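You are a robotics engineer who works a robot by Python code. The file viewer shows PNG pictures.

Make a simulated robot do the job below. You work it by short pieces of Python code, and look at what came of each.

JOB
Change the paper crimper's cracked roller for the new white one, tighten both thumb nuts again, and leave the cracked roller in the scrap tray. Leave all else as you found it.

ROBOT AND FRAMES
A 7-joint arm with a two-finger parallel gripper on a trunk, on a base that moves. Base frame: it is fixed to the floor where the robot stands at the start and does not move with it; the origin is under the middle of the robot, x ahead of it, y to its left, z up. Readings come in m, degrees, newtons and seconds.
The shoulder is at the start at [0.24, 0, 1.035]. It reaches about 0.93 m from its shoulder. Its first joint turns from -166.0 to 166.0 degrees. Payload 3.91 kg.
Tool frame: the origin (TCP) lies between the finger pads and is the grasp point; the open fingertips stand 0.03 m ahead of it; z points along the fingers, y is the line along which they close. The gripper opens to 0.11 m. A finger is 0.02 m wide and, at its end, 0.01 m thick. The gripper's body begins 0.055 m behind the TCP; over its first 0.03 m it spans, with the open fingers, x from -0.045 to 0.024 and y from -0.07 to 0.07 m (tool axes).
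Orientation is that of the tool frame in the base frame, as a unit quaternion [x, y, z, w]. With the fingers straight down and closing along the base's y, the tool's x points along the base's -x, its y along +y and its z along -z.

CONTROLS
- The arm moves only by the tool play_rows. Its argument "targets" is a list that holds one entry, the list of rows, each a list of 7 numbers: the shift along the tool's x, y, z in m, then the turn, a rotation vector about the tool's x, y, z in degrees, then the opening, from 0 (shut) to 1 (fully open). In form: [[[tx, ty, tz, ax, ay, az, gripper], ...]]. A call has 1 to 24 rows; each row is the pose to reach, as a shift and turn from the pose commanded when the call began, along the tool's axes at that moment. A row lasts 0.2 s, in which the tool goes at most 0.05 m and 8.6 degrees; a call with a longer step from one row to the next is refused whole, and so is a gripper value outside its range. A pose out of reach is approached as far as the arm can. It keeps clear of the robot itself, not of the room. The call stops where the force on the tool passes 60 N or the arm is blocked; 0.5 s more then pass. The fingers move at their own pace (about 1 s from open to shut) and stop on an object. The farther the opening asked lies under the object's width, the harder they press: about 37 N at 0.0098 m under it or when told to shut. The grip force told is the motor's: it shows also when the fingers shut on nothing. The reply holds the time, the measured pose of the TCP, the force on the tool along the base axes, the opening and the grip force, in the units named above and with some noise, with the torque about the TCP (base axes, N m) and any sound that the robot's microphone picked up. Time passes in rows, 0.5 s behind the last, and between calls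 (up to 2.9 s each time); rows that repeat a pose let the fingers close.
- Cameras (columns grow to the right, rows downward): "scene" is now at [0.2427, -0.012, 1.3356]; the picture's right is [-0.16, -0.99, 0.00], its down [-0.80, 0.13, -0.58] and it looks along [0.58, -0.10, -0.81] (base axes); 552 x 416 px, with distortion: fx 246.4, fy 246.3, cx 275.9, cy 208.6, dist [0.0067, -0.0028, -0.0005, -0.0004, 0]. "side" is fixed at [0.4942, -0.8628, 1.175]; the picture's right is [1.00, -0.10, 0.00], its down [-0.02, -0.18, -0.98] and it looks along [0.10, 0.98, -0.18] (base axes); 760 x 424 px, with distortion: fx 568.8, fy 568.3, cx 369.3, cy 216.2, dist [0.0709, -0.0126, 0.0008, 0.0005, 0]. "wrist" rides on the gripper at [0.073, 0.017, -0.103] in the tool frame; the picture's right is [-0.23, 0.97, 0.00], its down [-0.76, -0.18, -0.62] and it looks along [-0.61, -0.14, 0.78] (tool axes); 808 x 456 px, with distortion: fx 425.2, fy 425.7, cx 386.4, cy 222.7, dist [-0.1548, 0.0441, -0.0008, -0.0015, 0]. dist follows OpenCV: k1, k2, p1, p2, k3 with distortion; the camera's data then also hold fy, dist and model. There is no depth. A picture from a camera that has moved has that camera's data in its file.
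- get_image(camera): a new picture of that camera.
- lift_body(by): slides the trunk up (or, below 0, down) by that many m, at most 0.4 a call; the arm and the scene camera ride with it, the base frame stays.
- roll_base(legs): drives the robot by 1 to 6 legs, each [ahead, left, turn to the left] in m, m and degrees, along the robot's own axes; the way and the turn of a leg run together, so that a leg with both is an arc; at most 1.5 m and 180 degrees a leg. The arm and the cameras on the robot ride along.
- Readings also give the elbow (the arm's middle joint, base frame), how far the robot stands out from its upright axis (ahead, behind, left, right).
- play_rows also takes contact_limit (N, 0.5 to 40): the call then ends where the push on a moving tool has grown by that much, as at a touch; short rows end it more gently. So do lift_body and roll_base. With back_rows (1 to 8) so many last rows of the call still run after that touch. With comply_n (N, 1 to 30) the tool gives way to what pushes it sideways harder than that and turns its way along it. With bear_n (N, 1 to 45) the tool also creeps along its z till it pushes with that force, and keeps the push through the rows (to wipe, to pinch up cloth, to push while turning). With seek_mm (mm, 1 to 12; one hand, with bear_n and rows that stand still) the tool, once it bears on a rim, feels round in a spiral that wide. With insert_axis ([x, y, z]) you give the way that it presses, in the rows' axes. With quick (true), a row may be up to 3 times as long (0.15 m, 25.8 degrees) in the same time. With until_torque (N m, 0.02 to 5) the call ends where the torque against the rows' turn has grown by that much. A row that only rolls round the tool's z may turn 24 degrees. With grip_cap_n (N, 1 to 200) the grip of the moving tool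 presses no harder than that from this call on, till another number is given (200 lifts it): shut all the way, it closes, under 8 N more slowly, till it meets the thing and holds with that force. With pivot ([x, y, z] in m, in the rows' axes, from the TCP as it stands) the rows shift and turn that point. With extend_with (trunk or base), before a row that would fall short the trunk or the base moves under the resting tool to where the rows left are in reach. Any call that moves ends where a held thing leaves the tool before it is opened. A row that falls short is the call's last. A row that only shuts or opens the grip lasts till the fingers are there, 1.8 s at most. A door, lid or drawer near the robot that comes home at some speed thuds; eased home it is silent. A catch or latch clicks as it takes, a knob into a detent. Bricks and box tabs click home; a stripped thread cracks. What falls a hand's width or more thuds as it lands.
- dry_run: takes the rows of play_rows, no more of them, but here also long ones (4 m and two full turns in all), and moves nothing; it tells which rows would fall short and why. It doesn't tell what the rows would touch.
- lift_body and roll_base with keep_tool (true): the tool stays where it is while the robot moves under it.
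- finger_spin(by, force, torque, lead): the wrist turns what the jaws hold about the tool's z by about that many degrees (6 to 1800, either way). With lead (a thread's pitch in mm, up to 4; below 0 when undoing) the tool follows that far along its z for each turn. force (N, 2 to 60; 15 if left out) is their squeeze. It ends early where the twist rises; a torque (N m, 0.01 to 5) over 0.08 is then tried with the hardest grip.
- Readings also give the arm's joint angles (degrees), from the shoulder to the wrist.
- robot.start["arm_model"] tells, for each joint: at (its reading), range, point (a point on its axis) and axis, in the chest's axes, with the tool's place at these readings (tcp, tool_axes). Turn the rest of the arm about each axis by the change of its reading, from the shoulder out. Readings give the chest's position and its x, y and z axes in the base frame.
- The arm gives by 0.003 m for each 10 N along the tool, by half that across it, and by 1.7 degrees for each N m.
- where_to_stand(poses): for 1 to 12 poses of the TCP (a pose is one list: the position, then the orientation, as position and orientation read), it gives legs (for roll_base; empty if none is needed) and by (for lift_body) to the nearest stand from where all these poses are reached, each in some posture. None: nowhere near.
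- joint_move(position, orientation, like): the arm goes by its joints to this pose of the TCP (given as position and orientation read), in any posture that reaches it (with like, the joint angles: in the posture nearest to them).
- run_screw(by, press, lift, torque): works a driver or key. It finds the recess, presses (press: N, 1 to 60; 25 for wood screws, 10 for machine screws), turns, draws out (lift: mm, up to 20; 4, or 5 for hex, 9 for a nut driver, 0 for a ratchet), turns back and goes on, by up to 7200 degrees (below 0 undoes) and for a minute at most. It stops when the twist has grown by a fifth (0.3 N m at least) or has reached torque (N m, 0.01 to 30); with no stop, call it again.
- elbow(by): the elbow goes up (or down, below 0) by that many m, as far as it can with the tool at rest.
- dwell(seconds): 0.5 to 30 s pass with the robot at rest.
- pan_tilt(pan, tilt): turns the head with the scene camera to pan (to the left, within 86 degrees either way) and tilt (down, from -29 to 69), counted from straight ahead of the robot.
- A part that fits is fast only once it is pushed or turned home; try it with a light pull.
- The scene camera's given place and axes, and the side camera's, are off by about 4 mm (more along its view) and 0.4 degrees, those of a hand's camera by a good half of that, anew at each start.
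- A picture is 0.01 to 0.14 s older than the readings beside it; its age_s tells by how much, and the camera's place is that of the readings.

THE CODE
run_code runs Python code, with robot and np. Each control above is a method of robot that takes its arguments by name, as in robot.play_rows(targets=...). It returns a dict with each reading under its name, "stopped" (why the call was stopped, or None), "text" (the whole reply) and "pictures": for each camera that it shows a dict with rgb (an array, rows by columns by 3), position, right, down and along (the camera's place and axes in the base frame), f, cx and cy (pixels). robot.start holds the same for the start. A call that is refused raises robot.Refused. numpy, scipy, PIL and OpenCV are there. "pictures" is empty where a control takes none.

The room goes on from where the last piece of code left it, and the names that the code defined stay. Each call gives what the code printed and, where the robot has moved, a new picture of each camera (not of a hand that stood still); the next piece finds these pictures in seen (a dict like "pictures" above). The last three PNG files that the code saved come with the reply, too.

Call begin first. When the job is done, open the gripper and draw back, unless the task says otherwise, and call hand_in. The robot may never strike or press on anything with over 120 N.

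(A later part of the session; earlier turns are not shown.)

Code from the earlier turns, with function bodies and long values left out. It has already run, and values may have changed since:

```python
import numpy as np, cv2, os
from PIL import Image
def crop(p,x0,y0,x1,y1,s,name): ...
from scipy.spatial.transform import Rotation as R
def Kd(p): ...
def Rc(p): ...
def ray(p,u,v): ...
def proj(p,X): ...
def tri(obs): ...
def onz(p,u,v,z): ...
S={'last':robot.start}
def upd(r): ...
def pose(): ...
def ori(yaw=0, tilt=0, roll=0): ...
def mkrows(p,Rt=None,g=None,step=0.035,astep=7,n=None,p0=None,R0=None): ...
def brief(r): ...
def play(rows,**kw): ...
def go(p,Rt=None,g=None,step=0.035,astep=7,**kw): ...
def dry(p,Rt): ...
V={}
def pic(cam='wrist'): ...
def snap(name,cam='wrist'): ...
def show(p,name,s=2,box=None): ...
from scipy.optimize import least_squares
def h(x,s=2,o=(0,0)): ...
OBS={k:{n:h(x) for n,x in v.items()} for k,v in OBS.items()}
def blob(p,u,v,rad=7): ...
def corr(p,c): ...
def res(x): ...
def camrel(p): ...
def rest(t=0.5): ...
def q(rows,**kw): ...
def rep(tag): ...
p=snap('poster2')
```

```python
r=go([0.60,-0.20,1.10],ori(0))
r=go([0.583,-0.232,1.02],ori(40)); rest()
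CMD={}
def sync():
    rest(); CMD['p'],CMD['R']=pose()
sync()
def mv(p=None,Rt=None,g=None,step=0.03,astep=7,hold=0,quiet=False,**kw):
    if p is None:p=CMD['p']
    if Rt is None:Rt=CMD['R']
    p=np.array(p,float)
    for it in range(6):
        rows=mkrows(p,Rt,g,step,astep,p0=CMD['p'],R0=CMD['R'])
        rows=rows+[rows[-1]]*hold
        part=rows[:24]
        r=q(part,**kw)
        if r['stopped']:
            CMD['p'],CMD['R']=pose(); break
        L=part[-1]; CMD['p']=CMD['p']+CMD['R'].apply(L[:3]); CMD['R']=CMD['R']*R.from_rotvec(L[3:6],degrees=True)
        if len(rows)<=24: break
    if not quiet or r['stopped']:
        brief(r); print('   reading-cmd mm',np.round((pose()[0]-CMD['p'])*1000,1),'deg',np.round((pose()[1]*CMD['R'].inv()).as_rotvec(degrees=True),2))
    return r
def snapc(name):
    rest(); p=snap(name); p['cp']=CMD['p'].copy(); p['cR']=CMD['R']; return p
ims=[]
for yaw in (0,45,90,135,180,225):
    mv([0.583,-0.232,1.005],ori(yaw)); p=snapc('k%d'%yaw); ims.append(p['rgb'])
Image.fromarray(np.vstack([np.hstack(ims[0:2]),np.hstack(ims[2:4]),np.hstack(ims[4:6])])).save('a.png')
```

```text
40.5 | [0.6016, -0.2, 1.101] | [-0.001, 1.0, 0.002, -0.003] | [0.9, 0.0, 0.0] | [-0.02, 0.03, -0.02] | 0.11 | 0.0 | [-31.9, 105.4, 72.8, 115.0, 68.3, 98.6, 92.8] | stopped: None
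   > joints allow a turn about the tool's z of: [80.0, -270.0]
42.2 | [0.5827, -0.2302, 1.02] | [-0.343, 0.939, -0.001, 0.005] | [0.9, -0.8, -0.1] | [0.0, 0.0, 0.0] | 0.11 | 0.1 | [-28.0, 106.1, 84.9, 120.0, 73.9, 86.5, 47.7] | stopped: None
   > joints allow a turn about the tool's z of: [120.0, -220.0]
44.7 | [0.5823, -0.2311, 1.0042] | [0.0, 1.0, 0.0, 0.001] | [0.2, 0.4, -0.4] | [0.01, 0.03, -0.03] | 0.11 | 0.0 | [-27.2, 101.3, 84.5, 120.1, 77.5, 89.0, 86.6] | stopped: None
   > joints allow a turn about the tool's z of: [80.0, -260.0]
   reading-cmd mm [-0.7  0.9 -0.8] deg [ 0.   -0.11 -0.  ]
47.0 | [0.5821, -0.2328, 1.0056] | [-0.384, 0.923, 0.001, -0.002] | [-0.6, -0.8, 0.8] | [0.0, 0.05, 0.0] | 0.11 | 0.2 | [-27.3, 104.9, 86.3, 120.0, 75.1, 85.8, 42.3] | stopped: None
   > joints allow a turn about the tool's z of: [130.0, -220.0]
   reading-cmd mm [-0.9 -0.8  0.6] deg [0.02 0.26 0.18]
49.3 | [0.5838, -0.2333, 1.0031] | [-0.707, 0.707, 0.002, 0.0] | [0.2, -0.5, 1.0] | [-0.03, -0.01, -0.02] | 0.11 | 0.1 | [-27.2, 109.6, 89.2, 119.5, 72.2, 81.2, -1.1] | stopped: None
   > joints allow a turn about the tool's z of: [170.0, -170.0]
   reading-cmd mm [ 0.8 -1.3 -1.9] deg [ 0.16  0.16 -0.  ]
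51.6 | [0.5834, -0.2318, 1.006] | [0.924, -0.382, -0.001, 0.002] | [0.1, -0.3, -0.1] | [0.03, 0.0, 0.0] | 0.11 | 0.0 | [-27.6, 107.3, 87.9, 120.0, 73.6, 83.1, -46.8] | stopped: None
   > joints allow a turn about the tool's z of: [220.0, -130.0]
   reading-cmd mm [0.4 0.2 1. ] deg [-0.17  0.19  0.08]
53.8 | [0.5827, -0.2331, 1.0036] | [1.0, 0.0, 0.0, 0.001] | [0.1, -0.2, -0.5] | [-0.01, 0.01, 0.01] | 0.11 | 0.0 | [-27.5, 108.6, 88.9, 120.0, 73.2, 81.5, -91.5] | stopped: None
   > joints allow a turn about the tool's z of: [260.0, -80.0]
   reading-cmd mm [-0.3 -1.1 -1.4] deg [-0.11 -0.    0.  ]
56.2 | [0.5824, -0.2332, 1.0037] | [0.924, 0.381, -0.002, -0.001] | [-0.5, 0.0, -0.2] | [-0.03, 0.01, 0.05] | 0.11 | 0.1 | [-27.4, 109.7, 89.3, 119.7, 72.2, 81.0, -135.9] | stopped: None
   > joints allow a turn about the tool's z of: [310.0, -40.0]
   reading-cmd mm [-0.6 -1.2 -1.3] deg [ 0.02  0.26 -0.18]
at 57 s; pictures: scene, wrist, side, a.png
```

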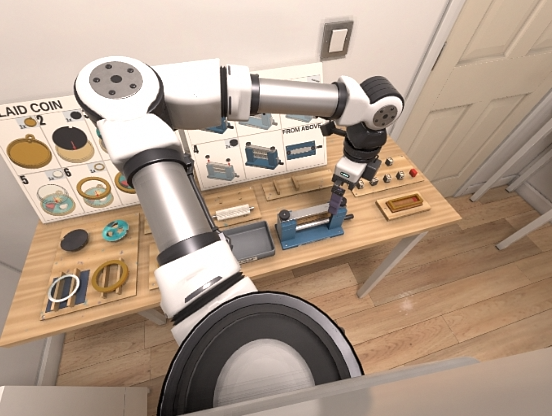

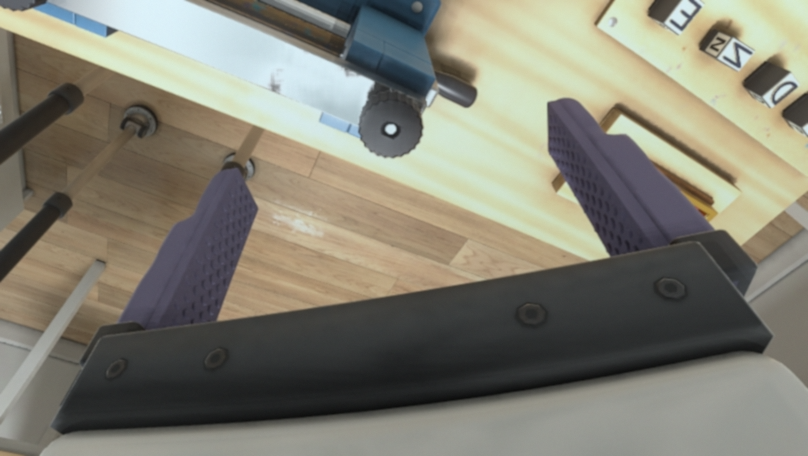

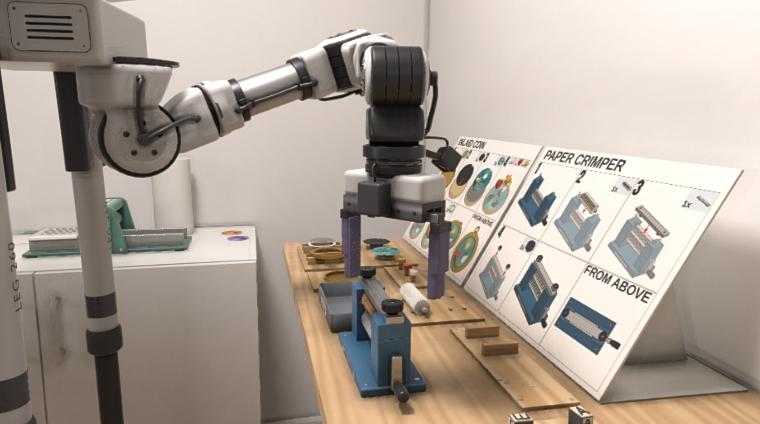

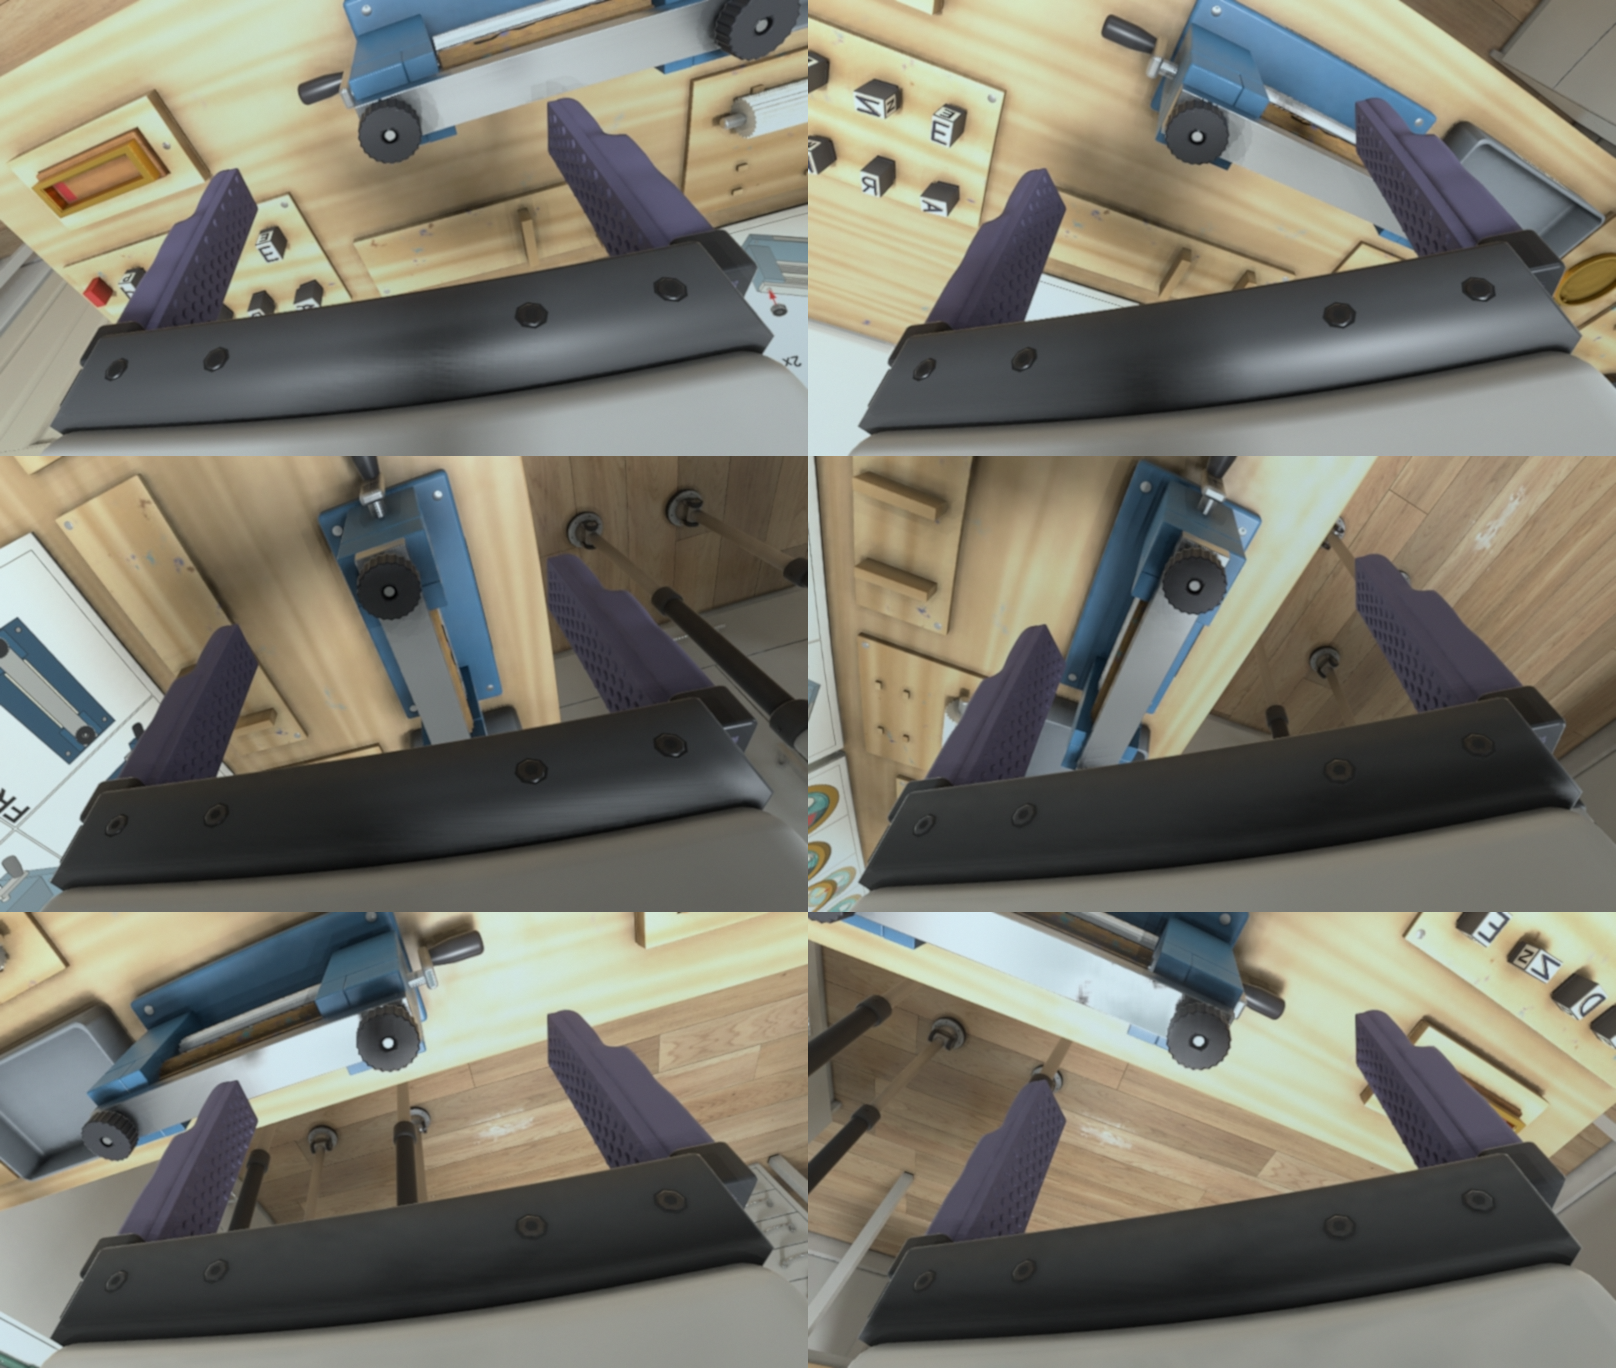

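```python
NEW={'k0':{'A':(390,135),'B':(763,24),'s1':(366,8),'t1':(285,204),'r2':(388,292)},
'k45':{'A':(389,136),'s1':(408,10),'s2':(612,121),'t1':(183,98)},
'k90':{'A':(389,135),'s1':(440,38),'s4':(337,66),'s2':(490,231),'s3':(411,252),'r2':(69,69),'r1':(294,279)},
'k135':{'A':(386,130),'s4':(338,31),'s1':(434,74),'s3':(266,221),'r1':(129,169),'n2':(57,189)},
'k180':{'A':(387,131),'B':(107,228),'s3':(149,97),'s4':(371,4)},
'k225':{'A':(390,129),'s4':(417,6),'t1':(613,22)}}
tiles=[]
for n,d in NEW.items():
    for k,o in d.items():
        if k in('A','B'): o=blob(V[n],*o)
        elif k[0]=='s': o=blob(V[n],*o,rad=6)
        OBS.setdefault(k,{})[n]=o
OBS['r2']['d']=h((148,77)); OBS['t1']['c']=h((302,179))
def tile(p,u,v,r=12,s=6,txt=''):
    M=np.array([[s,0,r*s-u*s],[0,s,r*s-v*s]],float)
    t=cv2.warpAffine(p['rgb'],M,(2*r*s,2*r*s),flags=cv2.INTER_CUBIC); cv2.drawMarker(t,(r*s,r*s),(255,0,0),cv2.MARKER_CROSS,8,1); cv2.putText(t,txt,(2,12),0,0.45,(255,255,0),1); return t
def sheet(tiles,name,nc=10):
    while len(tiles)%nc: tiles.append(np.zeros_like(tiles[0]))
    Image.fromarray(np.vstack([np.hstack(tiles[i:i+nc]) for i in range(0,len(tiles),nc)])).save(name)
sheet([tile(V[n],*o,txt=k+' '+n) for k,v in OBS.items() for n,o in v.items()],'a.png')
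# nominal mount
Mp=np.mean([V[n]['Rt'].inv().apply(V[n]['position']-V[n]['tcp']) for n in NEW],0)
MR=R.concatenate([V[n]['Rt'].inv()*R.from_matrix(Rc(V[n])) for n in NEW]).mean()
print(Mp,MR.as_matrix())
INTR={k:V['b'][k] for k in('f','fy','cx','cy','dist')}
def camat(tp,tR,mp,mR,rgb=None):
    p=dict(INTR); p['position']=tp+tR.apply(mp); M=(tR*mR).as_matrix(); p['right'],p['down'],p['along']=M.T; p['rgb']=rgb; return p
names=sorted(set(n for v in OBS.values() for n in v)); keys=list(OBS)
def prior(p):
    cR=R.from_matrix(Rc(p))*MR.inv(); cp=p['position']-cR.apply(Mp)
    ps=[cp,p['tcp']];Rs=[cR,p['Rt']]
    if 'cp' in p: ps+=[p['cp']];Rs+=[p['cR']]
    return np.mean(ps,0),R.concatenate(Rs).mean()
PR={n:prior(V[n]) for n in names}
def unpack(x):
    mp=Mp+x[:3]; mR=MR*R.from_rotvec(x[3:6]); o=6
    T={n:(PR[n][0]+x[o+6*i:o+6*i+3],R.from_rotvec(x[o+6*i+3:o+6*i+6])*PR[n][1]) for i,n in enumerate(names)}; o+=6*len(names)
    L={k:x[o+3*i:o+3*i+3] for i,k in enumerate(keys)}
    return mp,mR,T,L
def res(x):
    mp,mR,T,L=unpack(x); out=[]
    Q={n:camat(*T[n],mp,mR) for n in names}
    for n in names:
        ks=[k for k in keys if n in OBS[k]]
        out+=list(((np.atleast_2d(proj(Q[n],[L[k] for k in ks]))-[OBS[k][n] for k in ks])/0.5).ravel())
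    out+=list(x[:3]/0.002)+list(x[3:6]/0.004)
    d=x[6:6+6*len(names)].reshape(-1,6); out+=list((d/np.array([0.0006]*3+[0.002]*3)).ravel())
    return np.array(out)
x0=np.r_[np.zeros(6+6*len(names)),np.concatenate([tri([(V[n],*x) for n,x in OBS[k].items()])[0] for k in keys])]
s=least_squares(res,x0,x_scale=0.001,loss='soft_l1'); mp,mR,T,L=unpack(s.x)
print(s.x[:3]*1000,np.degrees(s.x[3:6]),np.sqrt(np.mean(s.fun**2)))
cov=np.linalg.inv(s.jac.T@s.jac); print(np.sqrt(np.diag(cov))[:6]*1000)
for k in keys: print(k,L[k],[np.round(proj(camat(*T[n],mp,mR),L[k])-o,1).tolist() for n,o in OBS[k].items()])
for n in names: print(n,np.round((T[n][0]-V[n]['tcp'])*1000,1),np.round((T[n][0]-V[n].get('cp',T[n][0]))*1000,1))
CT=camat(np.zeros(3),R.identity(),mp,mR)
print(proj(CT,[[0.01,-0.055,0.03],[-0.01,-0.055,0.03],[0.01,0.055,0.03],[-0.01,0.055,0.03]]))
print([h(x) for x in ((473,338),(515,417),(1096,205),(1097,302))])
```

```text
[ 0.0735  0.0172 -0.1027] [[-0.2276 -0.7612 -0.6073]
 [ 0.9738 -0.1779 -0.1419]
 [-0.0001 -0.6237  0.7817]]
[ 1.173  -0.896  -0.0555] [-0.     -0.0689  0.0962] 0.7375529795707336
[0.4976 0.3534 2.0007 1.7977 1.7861 1.9866]
A [ 0.5842 -0.2322  0.9543] [[0.2, 0.3], [0.1, 0.0], [-0.0, 0.1], [0.0, 0.1], [0.1, 0.0], [-0.0, -0.1], [-0.0, -0.4], [-0.1, -0.0], [0.1, 0.1], [0.1, -0.0]]
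B [ 0.5679 -0.0854  0.9539] [[-0.3, -0.0], [0.0, -0.0], [0.0, 0.2], [0.4, -0.2], [0.2, -0.1], [-0.3, -0.2]]
s1 [ 0.5532 -0.2381  0.8571] [[-0.1, -0.5], [-0.1, -0.6], [0.2, -0.4], [0.1, 1.0], [-0.3, 0.1], [0.1, 0.2], [-0.5, 0.3]]
s2 [ 0.5366 -0.087   0.8558] [[-0.1, -0.1], [-0.0, -0.1], [-0.0, 0.0], [0.1, 0.2], [0.0, -0.1]]
s3 [ 0.5985 -0.0791  0.8563] [[0.1, -0.1], [-0.3, 0.2], [-2.3, 0.6], [0.1, -0.3], [0.5, 0.2]]
r1 [ 0.7035 -0.0664  0.8513] [[0.2, -0.1], [-0.2, 0.1], [-0.2, 0.2], [-0.3, -0.0], [3.3, -0.6], [0.0, 0.1]]
n1 [0.6288 0.1078 0.85  ] [[-0.1, 0.1], [0.1, 0.1], [-0.3, -0.2], [0.3, -0.1]]
n2 [ 0.7536 -0.0165  0.8519] [[0.2, 0.1], [-0.1, 0.0], [0.3, -0.2], [-0.1, -0.0], [0.1, -0.0]]
m1 [0.7051 0.1598 0.8507] [[0.1, -0.1], [-0.1, 0.0], [0.1, 0.1]]
m2 [0.6022 0.1682 0.8511] [[-0.1, 0.0], [0.1, -0.1]]
t1 [ 0.6728 -0.333   0.8517] [[-0.3, 0.3], [0.1, -0.3], [0.0, -0.1], [0.2, 0.2]]
r2 [ 0.7829 -0.2791  0.8526] [[-0.5, -0.5], [-0.1, 0.1], [-0.0, 0.3]]
s4 [ 0.6162 -0.2307  0.8581] [[-0.2, 0.2], [0.6, -0.0], [-0.2, -0.4], [-0.1, 0.2]]
b [-0.1 -0.4  0.1] [0. 0. 0.]
c [-0.9  0.1  0.8] [0. 0. 0.]
d [-1.3  0.8  0.1] [0. 0. 0.]
e [-0.1  1.   0.1] [0. 0. 0.]
f [-0.   0.2 -0.1] [0. 0. 0.]
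g [-0.6 -1.1  0.7] [0. 0. 0.]
k0 [ 0.4 -0.8  1.2] [-0.3  0.2  0.6]
k135 [-0.8  0.3 -1.3] [-0.5  0.3 -0.4]
k180 [0.5 0.6 0.5] [ 0.2 -0.6 -0.8]
k225 [0.2 0.2 0.6] [-0.3 -1.  -0.8]
k45 [ 0.   0.  -0.8] [-0.4 -1.   0.2]
k90 [0.5 0.3 0.2] [ 0.8 -1.  -0.7]
[[238.0009 166.1048]
 [259.5567 208.552 ]
 [543.1226 101.4412]
 [544.2989 152.5409]]
[(236.25, 168.75), (257.25, 208.25), (547.75, 102.25), (548.25, 150.75)]
at 57 s; pictures: a.png
```

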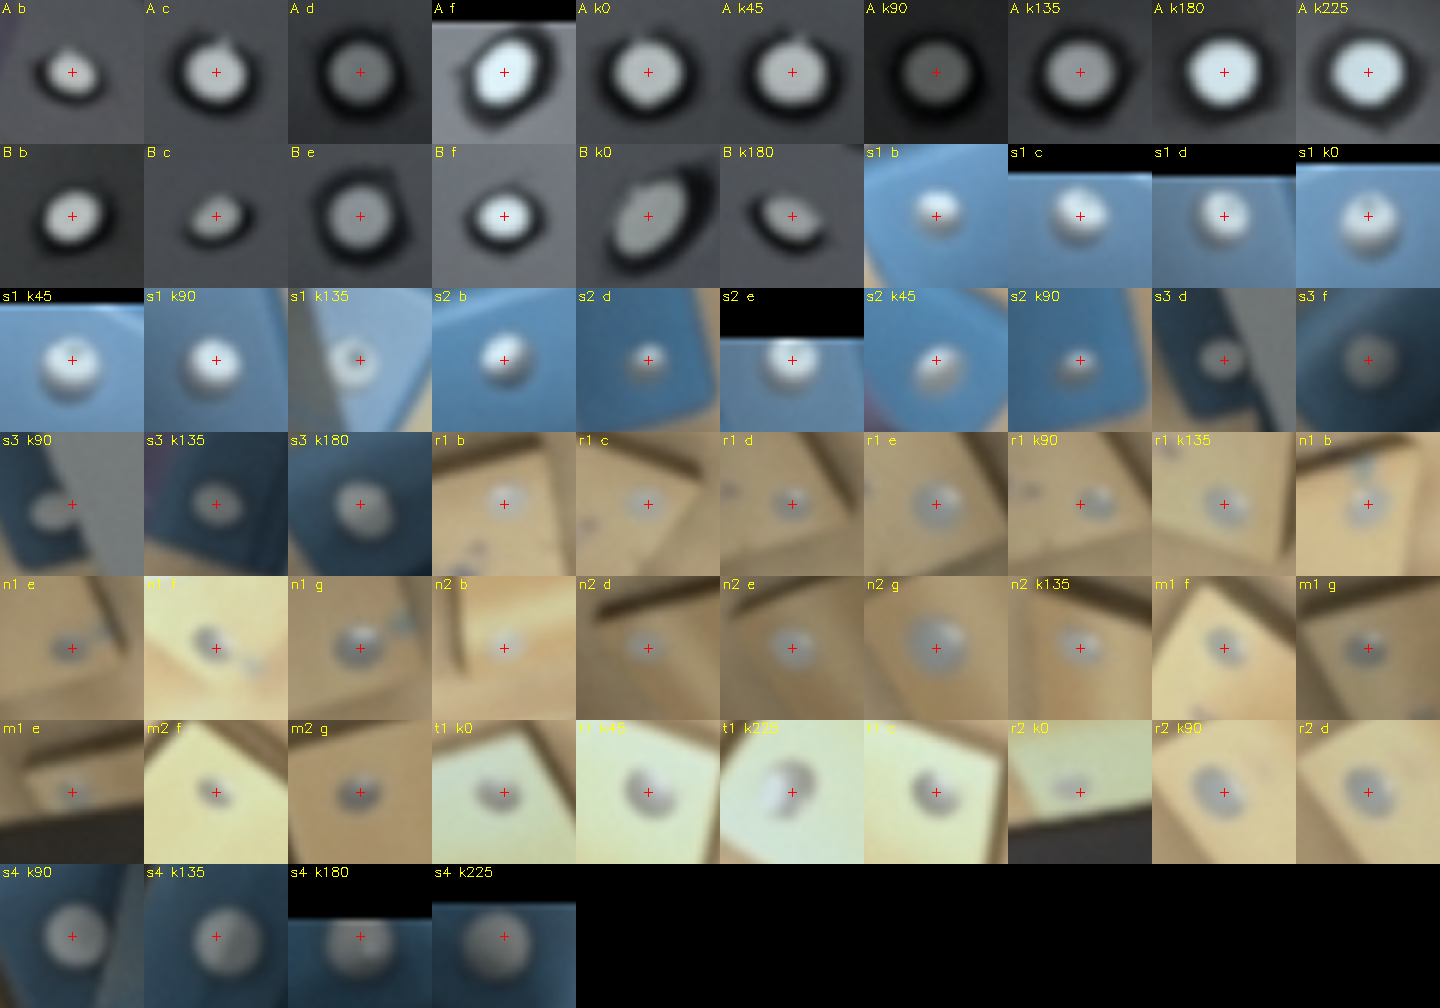

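```python
YAW=96.4
A=L['A'].copy(); B=L['B'].copy()
mv([A[0],A[1],1.005],ori(YAW),g=1.0)
mv(g=0.0,hold=6)
p=snapc('shut'); show(p,'a.png',4,(280,60,520,300))
mv([A[0],A[1],0.992]); rest()
r=mv([A[0],A[1],0.975],step=0.001,contact_limit=3); r=rest(); brief(r)
show(snap('s','side'),'b.png',8,(350,250,440,350))
```

```text
60.8 | [0.5827, -0.235, 1.0041] | [0.745, -0.667, -0.002, 0.0] | [0.3, -0.1, 0.3] | [0.0, 0.03, 0.03] | 0.11 | 0.0 | [-26.4, 98.5, 83.2, 119.7, 79.0, 91.8, -10.2] | stopped: None
   > joints allow a turn about the tool's z of: [180.0, -170.0]
   reading-cmd mm [-1.5 -2.8 -0.9] deg [ 0.15  0.17 -0.08]
63.4 | [0.5828, -0.2348, 1.004] | [0.745, -0.667, -0.002, 0.001] | [-0.7, -0.4, -0.1] | [0.01, 0.02, -0.04] | 0.0002 | 28.4 | [-26.5, 98.5, 83.2, 119.7, 79.0, 91.8, -10.2] | stopped: None
   > mean force: [-0.17, -0.01, 0.08]
   > joints allow a turn about the tool's z of: [180.0, -170.0]
   reading-cmd mm [-1.4 -2.6 -1. ] deg [ 0.07  0.25 -0.08]
64.6 | [0.5823, -0.2331, 0.9916] | [0.745, -0.667, -0.002, 0.0] | [0.0, -0.1, 0.3] | [-0.01, 0.0, 0.05] | 0.0002 | 28.9 | [-26.7, 97.8, 84.5, 120.3, 80.3, 90.9, -10.4] | stopped: None
   > joints allow a turn about the tool's z of: [180.0, -170.0]
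   reading-cmd mm [-1.9 -0.9 -0.4] deg [ 0.15  0.17 -0.08]
67.5 | [0.5838, -0.2343, 0.9831] | [0.745, -0.667, -0.002, 0.001] | [0.5, 0.5, 0.1] | [0.01, 0.04, 0.02] | 0.0002 | 28.4 | [-26.5, 97.3, 85.4, 120.3, 81.2, 90.4, -10.3] | stopped: stopped in row 10: the force on the tool changed by as much as was asked; the commanded pose now lies on the row's line, as far along as the tool got
   > joints allow a turn about the tool's z of: [180.0, -170.0]
   > stopped in row 10: the force on the tool changed by as much as was asked; the commanded pose now lies on the row's line, as far along as the tool got
   reading-cmd mm [0. 0. 0.] deg [0. 0. 0.]
68.0 | [0.5839, -0.2343, 0.9831] | [0.745, -0.667, -0.002, 0.001] | [-0.6, 1.0, -0.2] | [0.04, -0.02, 0.0] | 0.0002 | 28.9 | [-26.5, 97.3, 85.4, 120.2, 81.2, 90.4, -10.3] | stopped: None
   > mean force: [0.19, 0.17, 0.44]
at 68 s; pictures: scene, wrist, side, a.png, b.png
```

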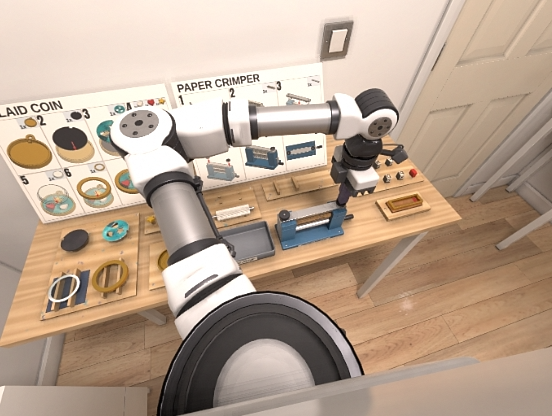

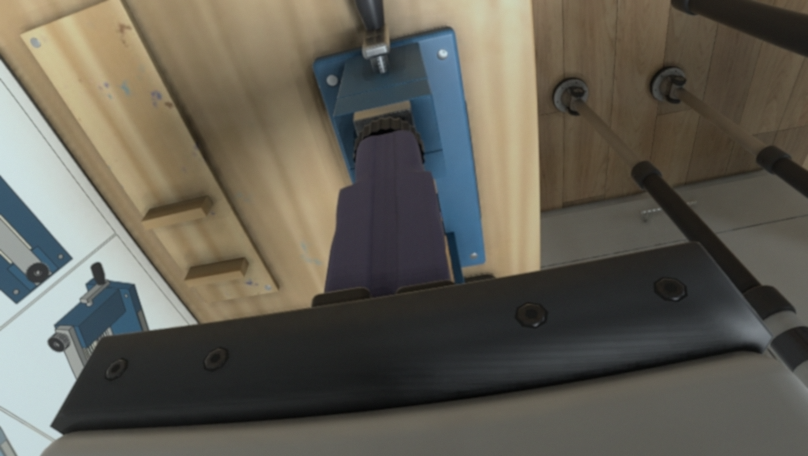

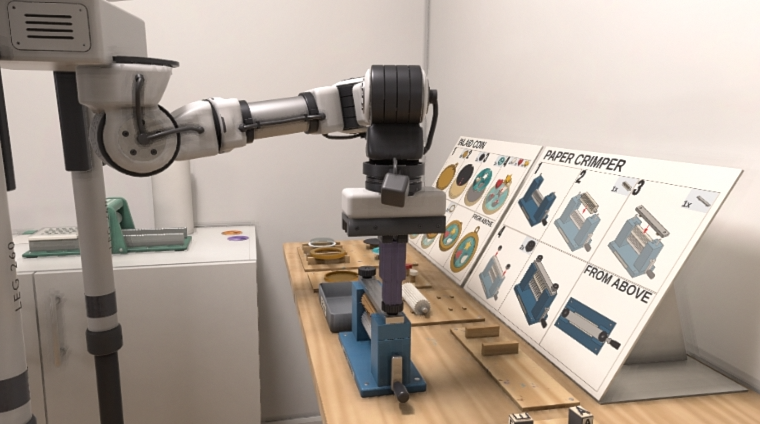

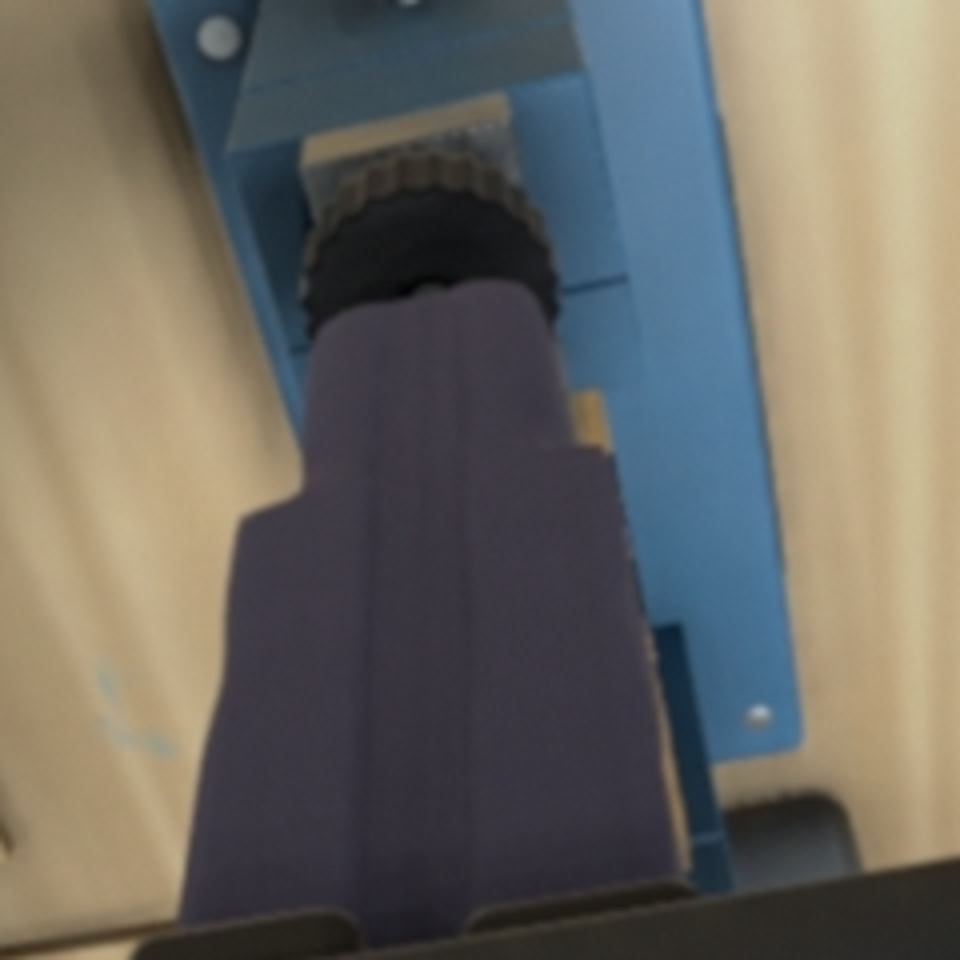

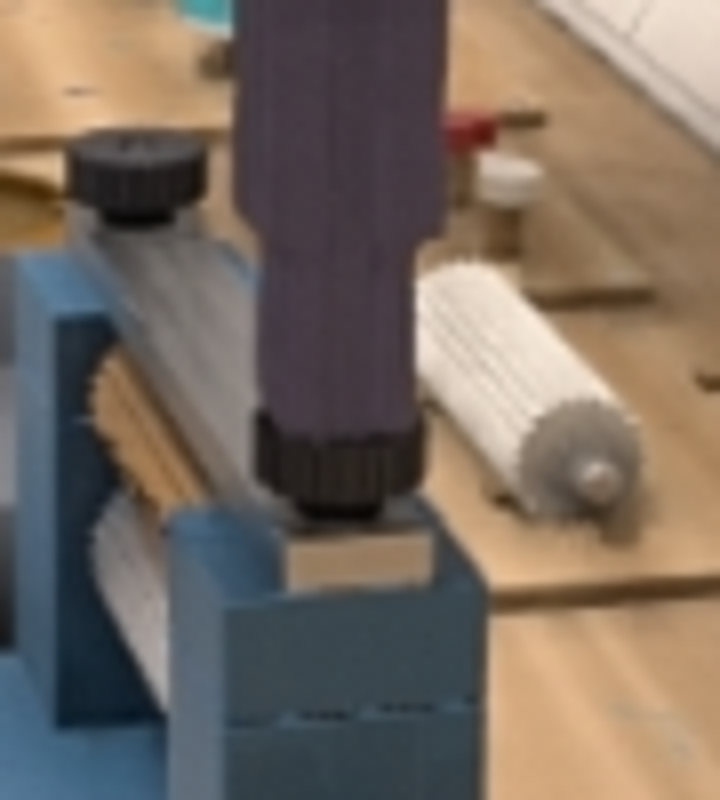

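```python
def mf(t=0.6):
    r=rest(t)
    for l in r['text'].split('\n'):
        if l.startswith('mean force'): return np.array(eval(l.split(':')[1]))
def W(w): return w/0.11
def intool(p,uv,z):
    o,r=ray(CT,*uv); return o+r*(z-o[2])/r[2]
mv([A[0],A[1],0.992],ori(YAW),quiet=True)
mv(g=W(0.04),hold=3,quiet=True)
mv([A[0],A[1],0.9725],step=0.005,contact_limit=5)
p=snapc('A0'); f0=mf(); print(f0)
u0=proj(CT,[0,0,0.0195]); print(u0)
u=blob(p,*u0,rad=9); print(u,intool(p,u,0.0195)*1000)
show(p,'a.png',4,(280,60,520,300))
show(snap('s','side'),'b.png',8,(350,250,440,350))
```

```text
71.4 | [0.5839, -0.233, 0.9747] | [0.745, -0.667, 0.001, -0.001] | [-0.1, 0.9, -0.6] | [0.02, 0.0, 0.02] | 0.0402 | 0.1 | [-26.7, 96.8, 86.7, 120.9, 82.7, 89.4, -10.6] | stopped: None
   > joints allow a turn about the tool's z of: [180.0, -170.0]
   reading-cmd mm [-0.3 -0.8  2.2] deg [ 0.01 -0.16 -0.08]
[ 0.09 -0.18 -0.06]
[390.2067 173.7654]
(np.float64(389.7757995649722), np.float64(171.73350519616534)) [ 0.8154  0.0393 19.5   ]
at 73 s; pictures: scene, wrist, side, a.png, b.png
```

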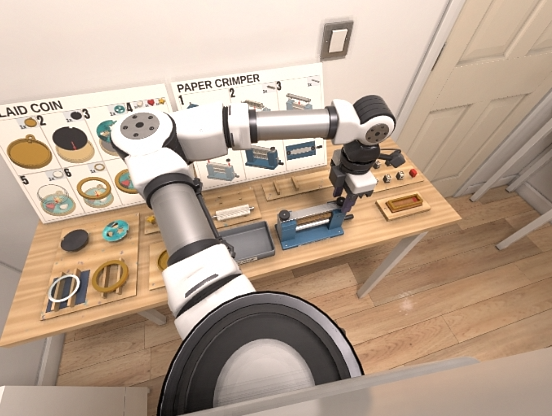

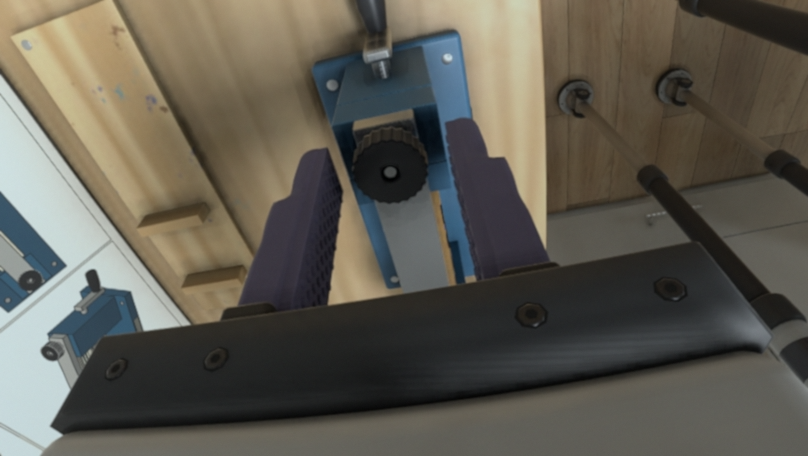

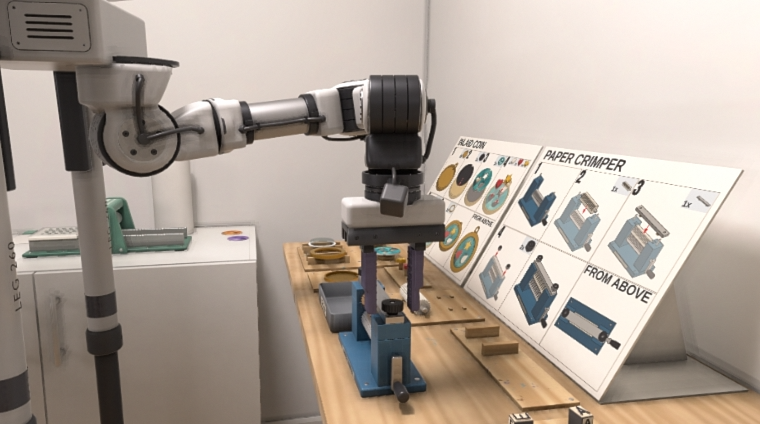

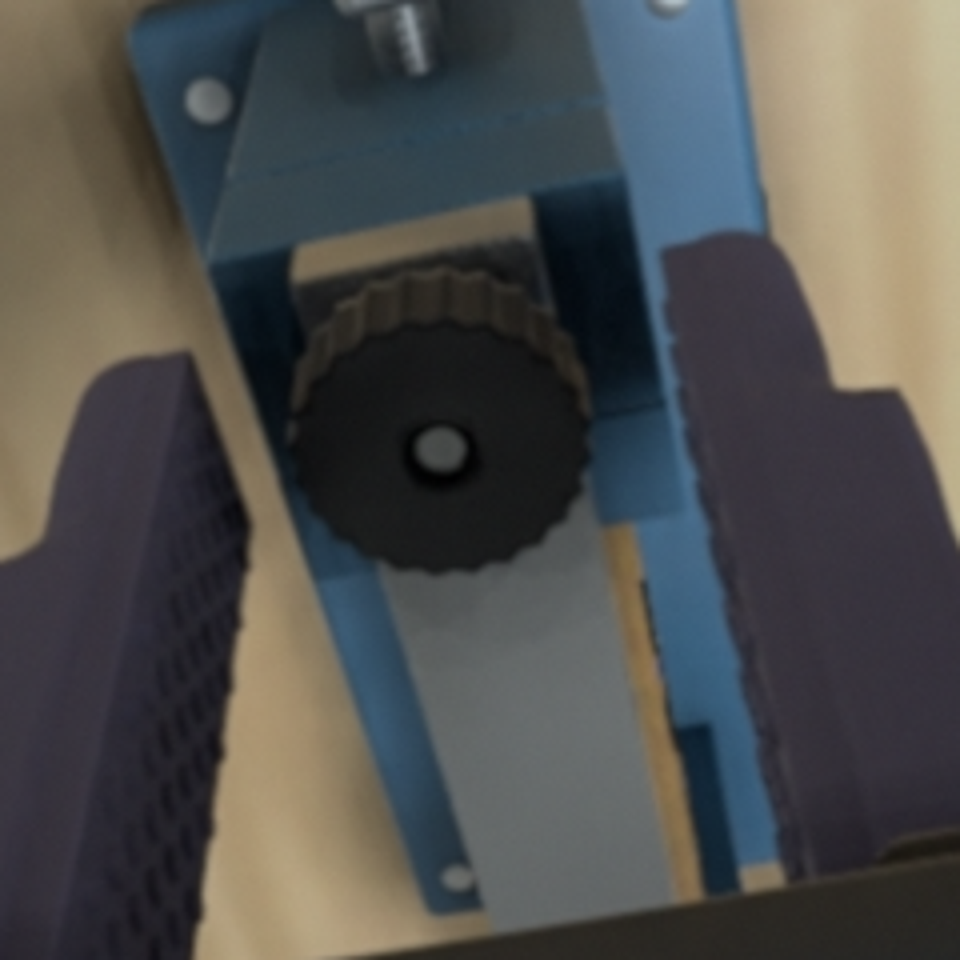

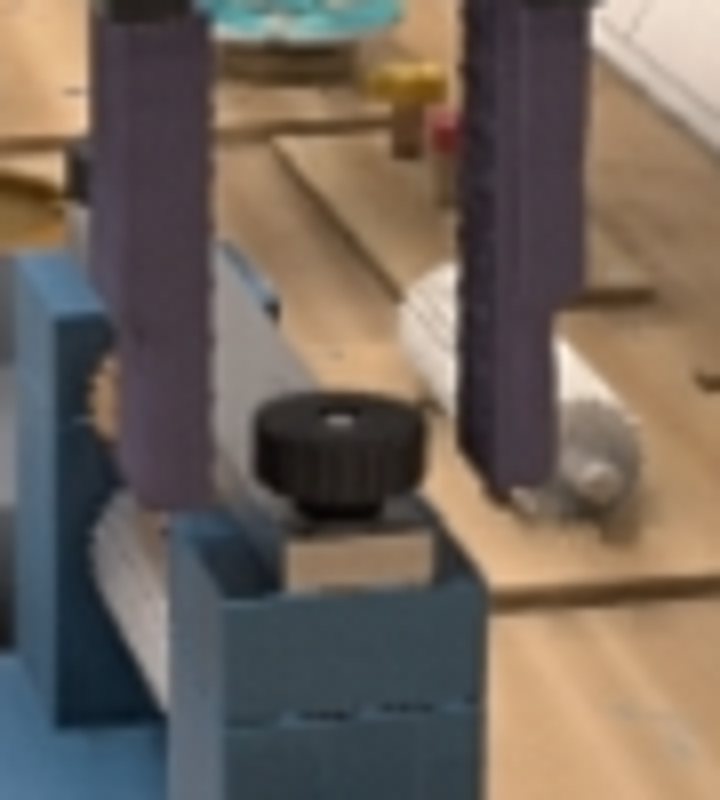

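```python
def ftool(f): return CMD['R'].inv().apply(f)
def squeeze(cap=15):
    f0=mf(); r=mv(g=0.0,hold=2,quiet=True,grip_cap_n=cap); f=mf()-f0; r=S['last']
    print('width',r['gripper_width'],'grip',r['grasp_force'],'F tool',np.round(ftool(f),2),'F base',np.round(f,2),'T',r['wrist_torque'],r['position']); return f
squeeze(); p=snapc('A1'); print(blob(p,*u0,rad=9))
show(p,'a.png',4,(280,60,520,300))
mv(g=W(0.036),hold=2,quiet=True)
mv(Rt=ori(YAW+90),quiet=True); p=snapc('A2'); print(blob(p,*u0,rad=9))
squeeze(); p=snapc('A3'); print(blob(p,*u0,rad=9))
mv(g=W(0.036),hold=2,quiet=True)
show(p,'b.png',4,(280,60,520,300))
```

```text
width 0.024 grip 13.7 F tool [ 0.58 -2.69  0.32] F base [ 2.74 -0.28 -0.32] T [-0.03, -0.18, 0.0] [0.5831, -0.2326, 0.9763]
(np.float64(391.11352500043904), np.float64(170.9121867261455))
(np.float64(394.7462878458641), np.float64(170.05669636389976))
width 0.0251 grip 12.8 F tool [ 1.95  4.29 -0.3 ] F base [ 2.42 -4.05  0.3 ] T [0.03, -0.04, 0.0] [0.5825, -0.2314, 0.9752]
(np.float64(391.2321477974854), np.float64(170.73251667640096))
at 86 s; pictures: scene, wrist, side, a.png, b.png
```

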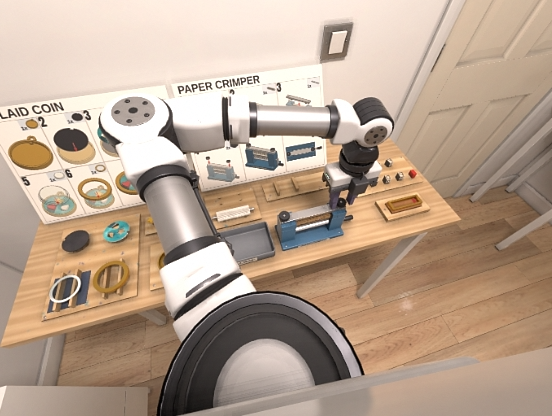

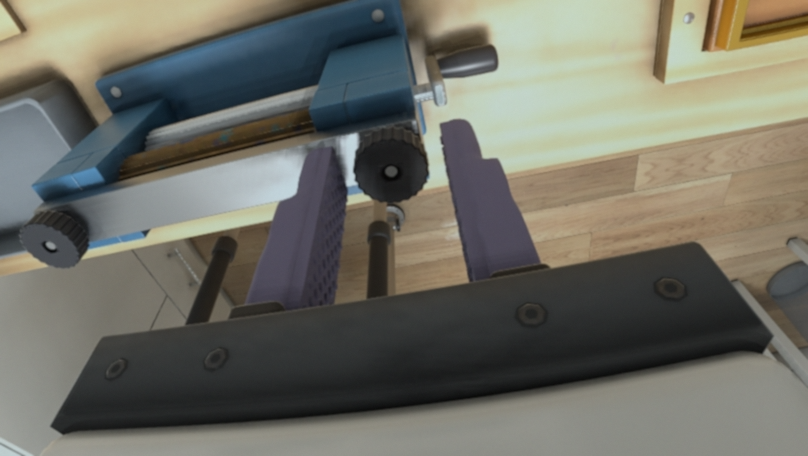

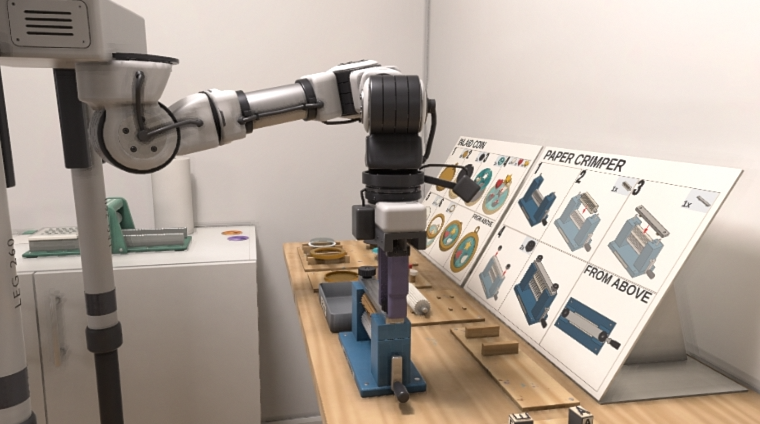

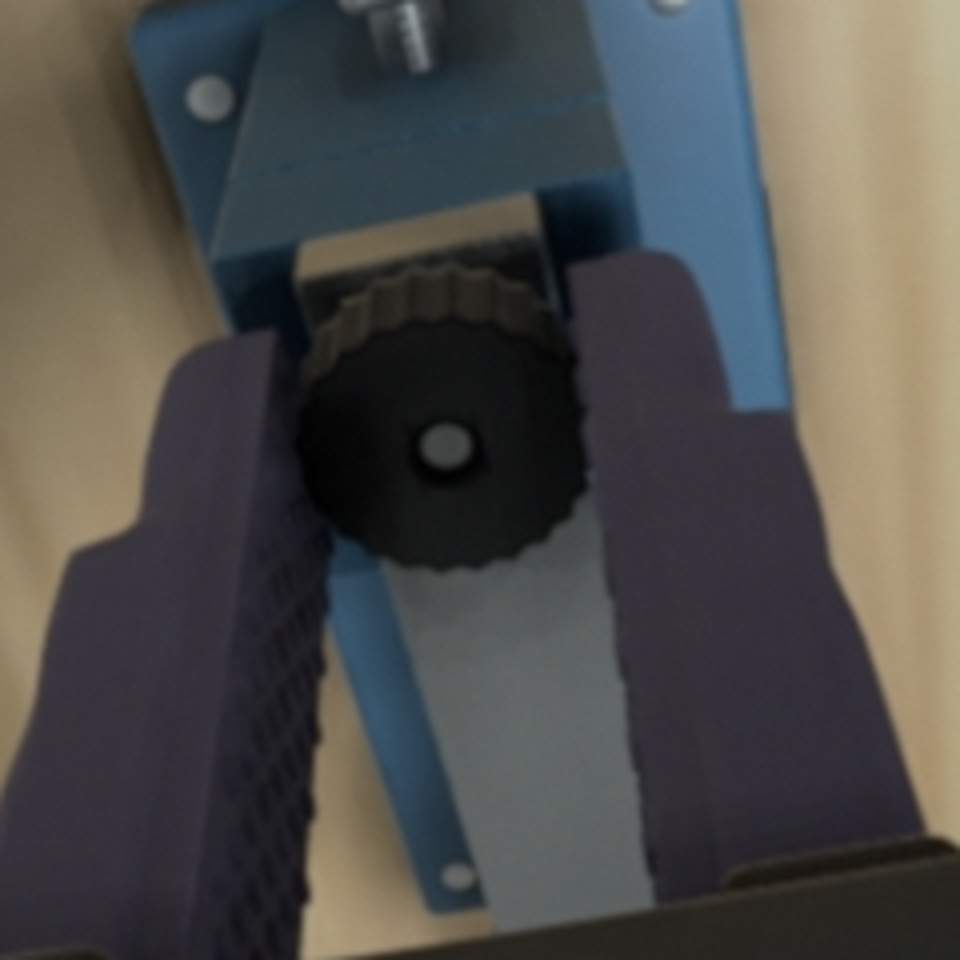

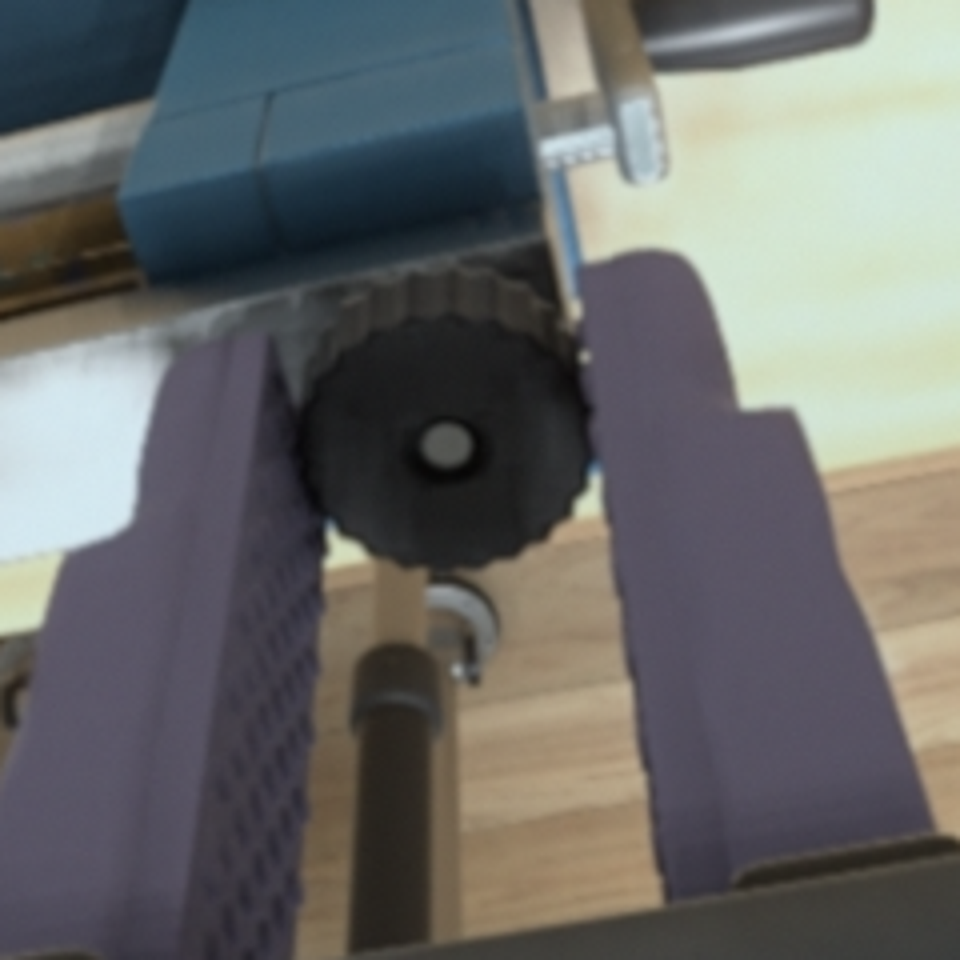

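```python
PA=CMD['p']+[0.0005,-0.0009,0]
mv(PA,ori(YAW),quiet=True); p=snapc('A4'); print(blob(p,*u0,rad=9))
squeeze(200)
for k in range(8):
    r=mv(Rt=CMD['R']*R.from_euler('z',-3,degrees=True),quiet=True)
    print(k,r['wrist_torque'],r['force'],r['gripper_width'],r['orientation'],[l for l in r['text'].split('\n') if 'sound' in l or 'hear' in l])
p=snapc('A5'); show(p,'a.png',4,(280,60,520,300))
```

```text
(np.float64(391.9123467030038), np.float64(173.11280289116652))
width 0.0238 grip 36.9 F tool [-0.17  0.79 -0.02] F base [-0.8   0.08  0.02] T [-0.01, 0.01, -0.04] [0.5841, -0.2329, 0.9741]
0 [0.05, -0.06, -0.11] [-3.5, -2.0, -0.7] 0.0238 [0.76, -0.65, 0.001, 0.0] []
1 [0.06, -0.05, -0.1] [-3.0, -2.6, -0.6] 0.0238 [0.778, -0.628, 0.001, 0.0] []
2 [0.05, -0.03, -0.1] [-3.8, -2.2, 0.0] 0.0238 [0.794, -0.608, 0.001, 0.001] []
3 [0.05, 0.01, -0.09] [-0.6, -3.9, 0.1] 0.0238 [0.81, -0.586, 0.001, 0.0] []
4 [0.04, -0.04, -0.06] [-2.9, -2.1, 1.1] 0.0238 [0.825, -0.566, 0.0, 0.001] []
5 [0.04, -0.01, -0.06] [0.1, -2.9, 0.5] 0.0238 [0.841, -0.542, 0.0, 0.0] []
6 [0.04, 0.01, -0.03] [0.5, -2.6, 0.4] 0.0238 [0.854, -0.52, 0.0, 0.0] []
7 [0.02, -0.01, -0.07] [0.8, -2.7, -0.5] 0.0238 [0.867, -0.498, 0.0, 0.0] []
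at 96 s; pictures: scene, wrist, side, a.png
```

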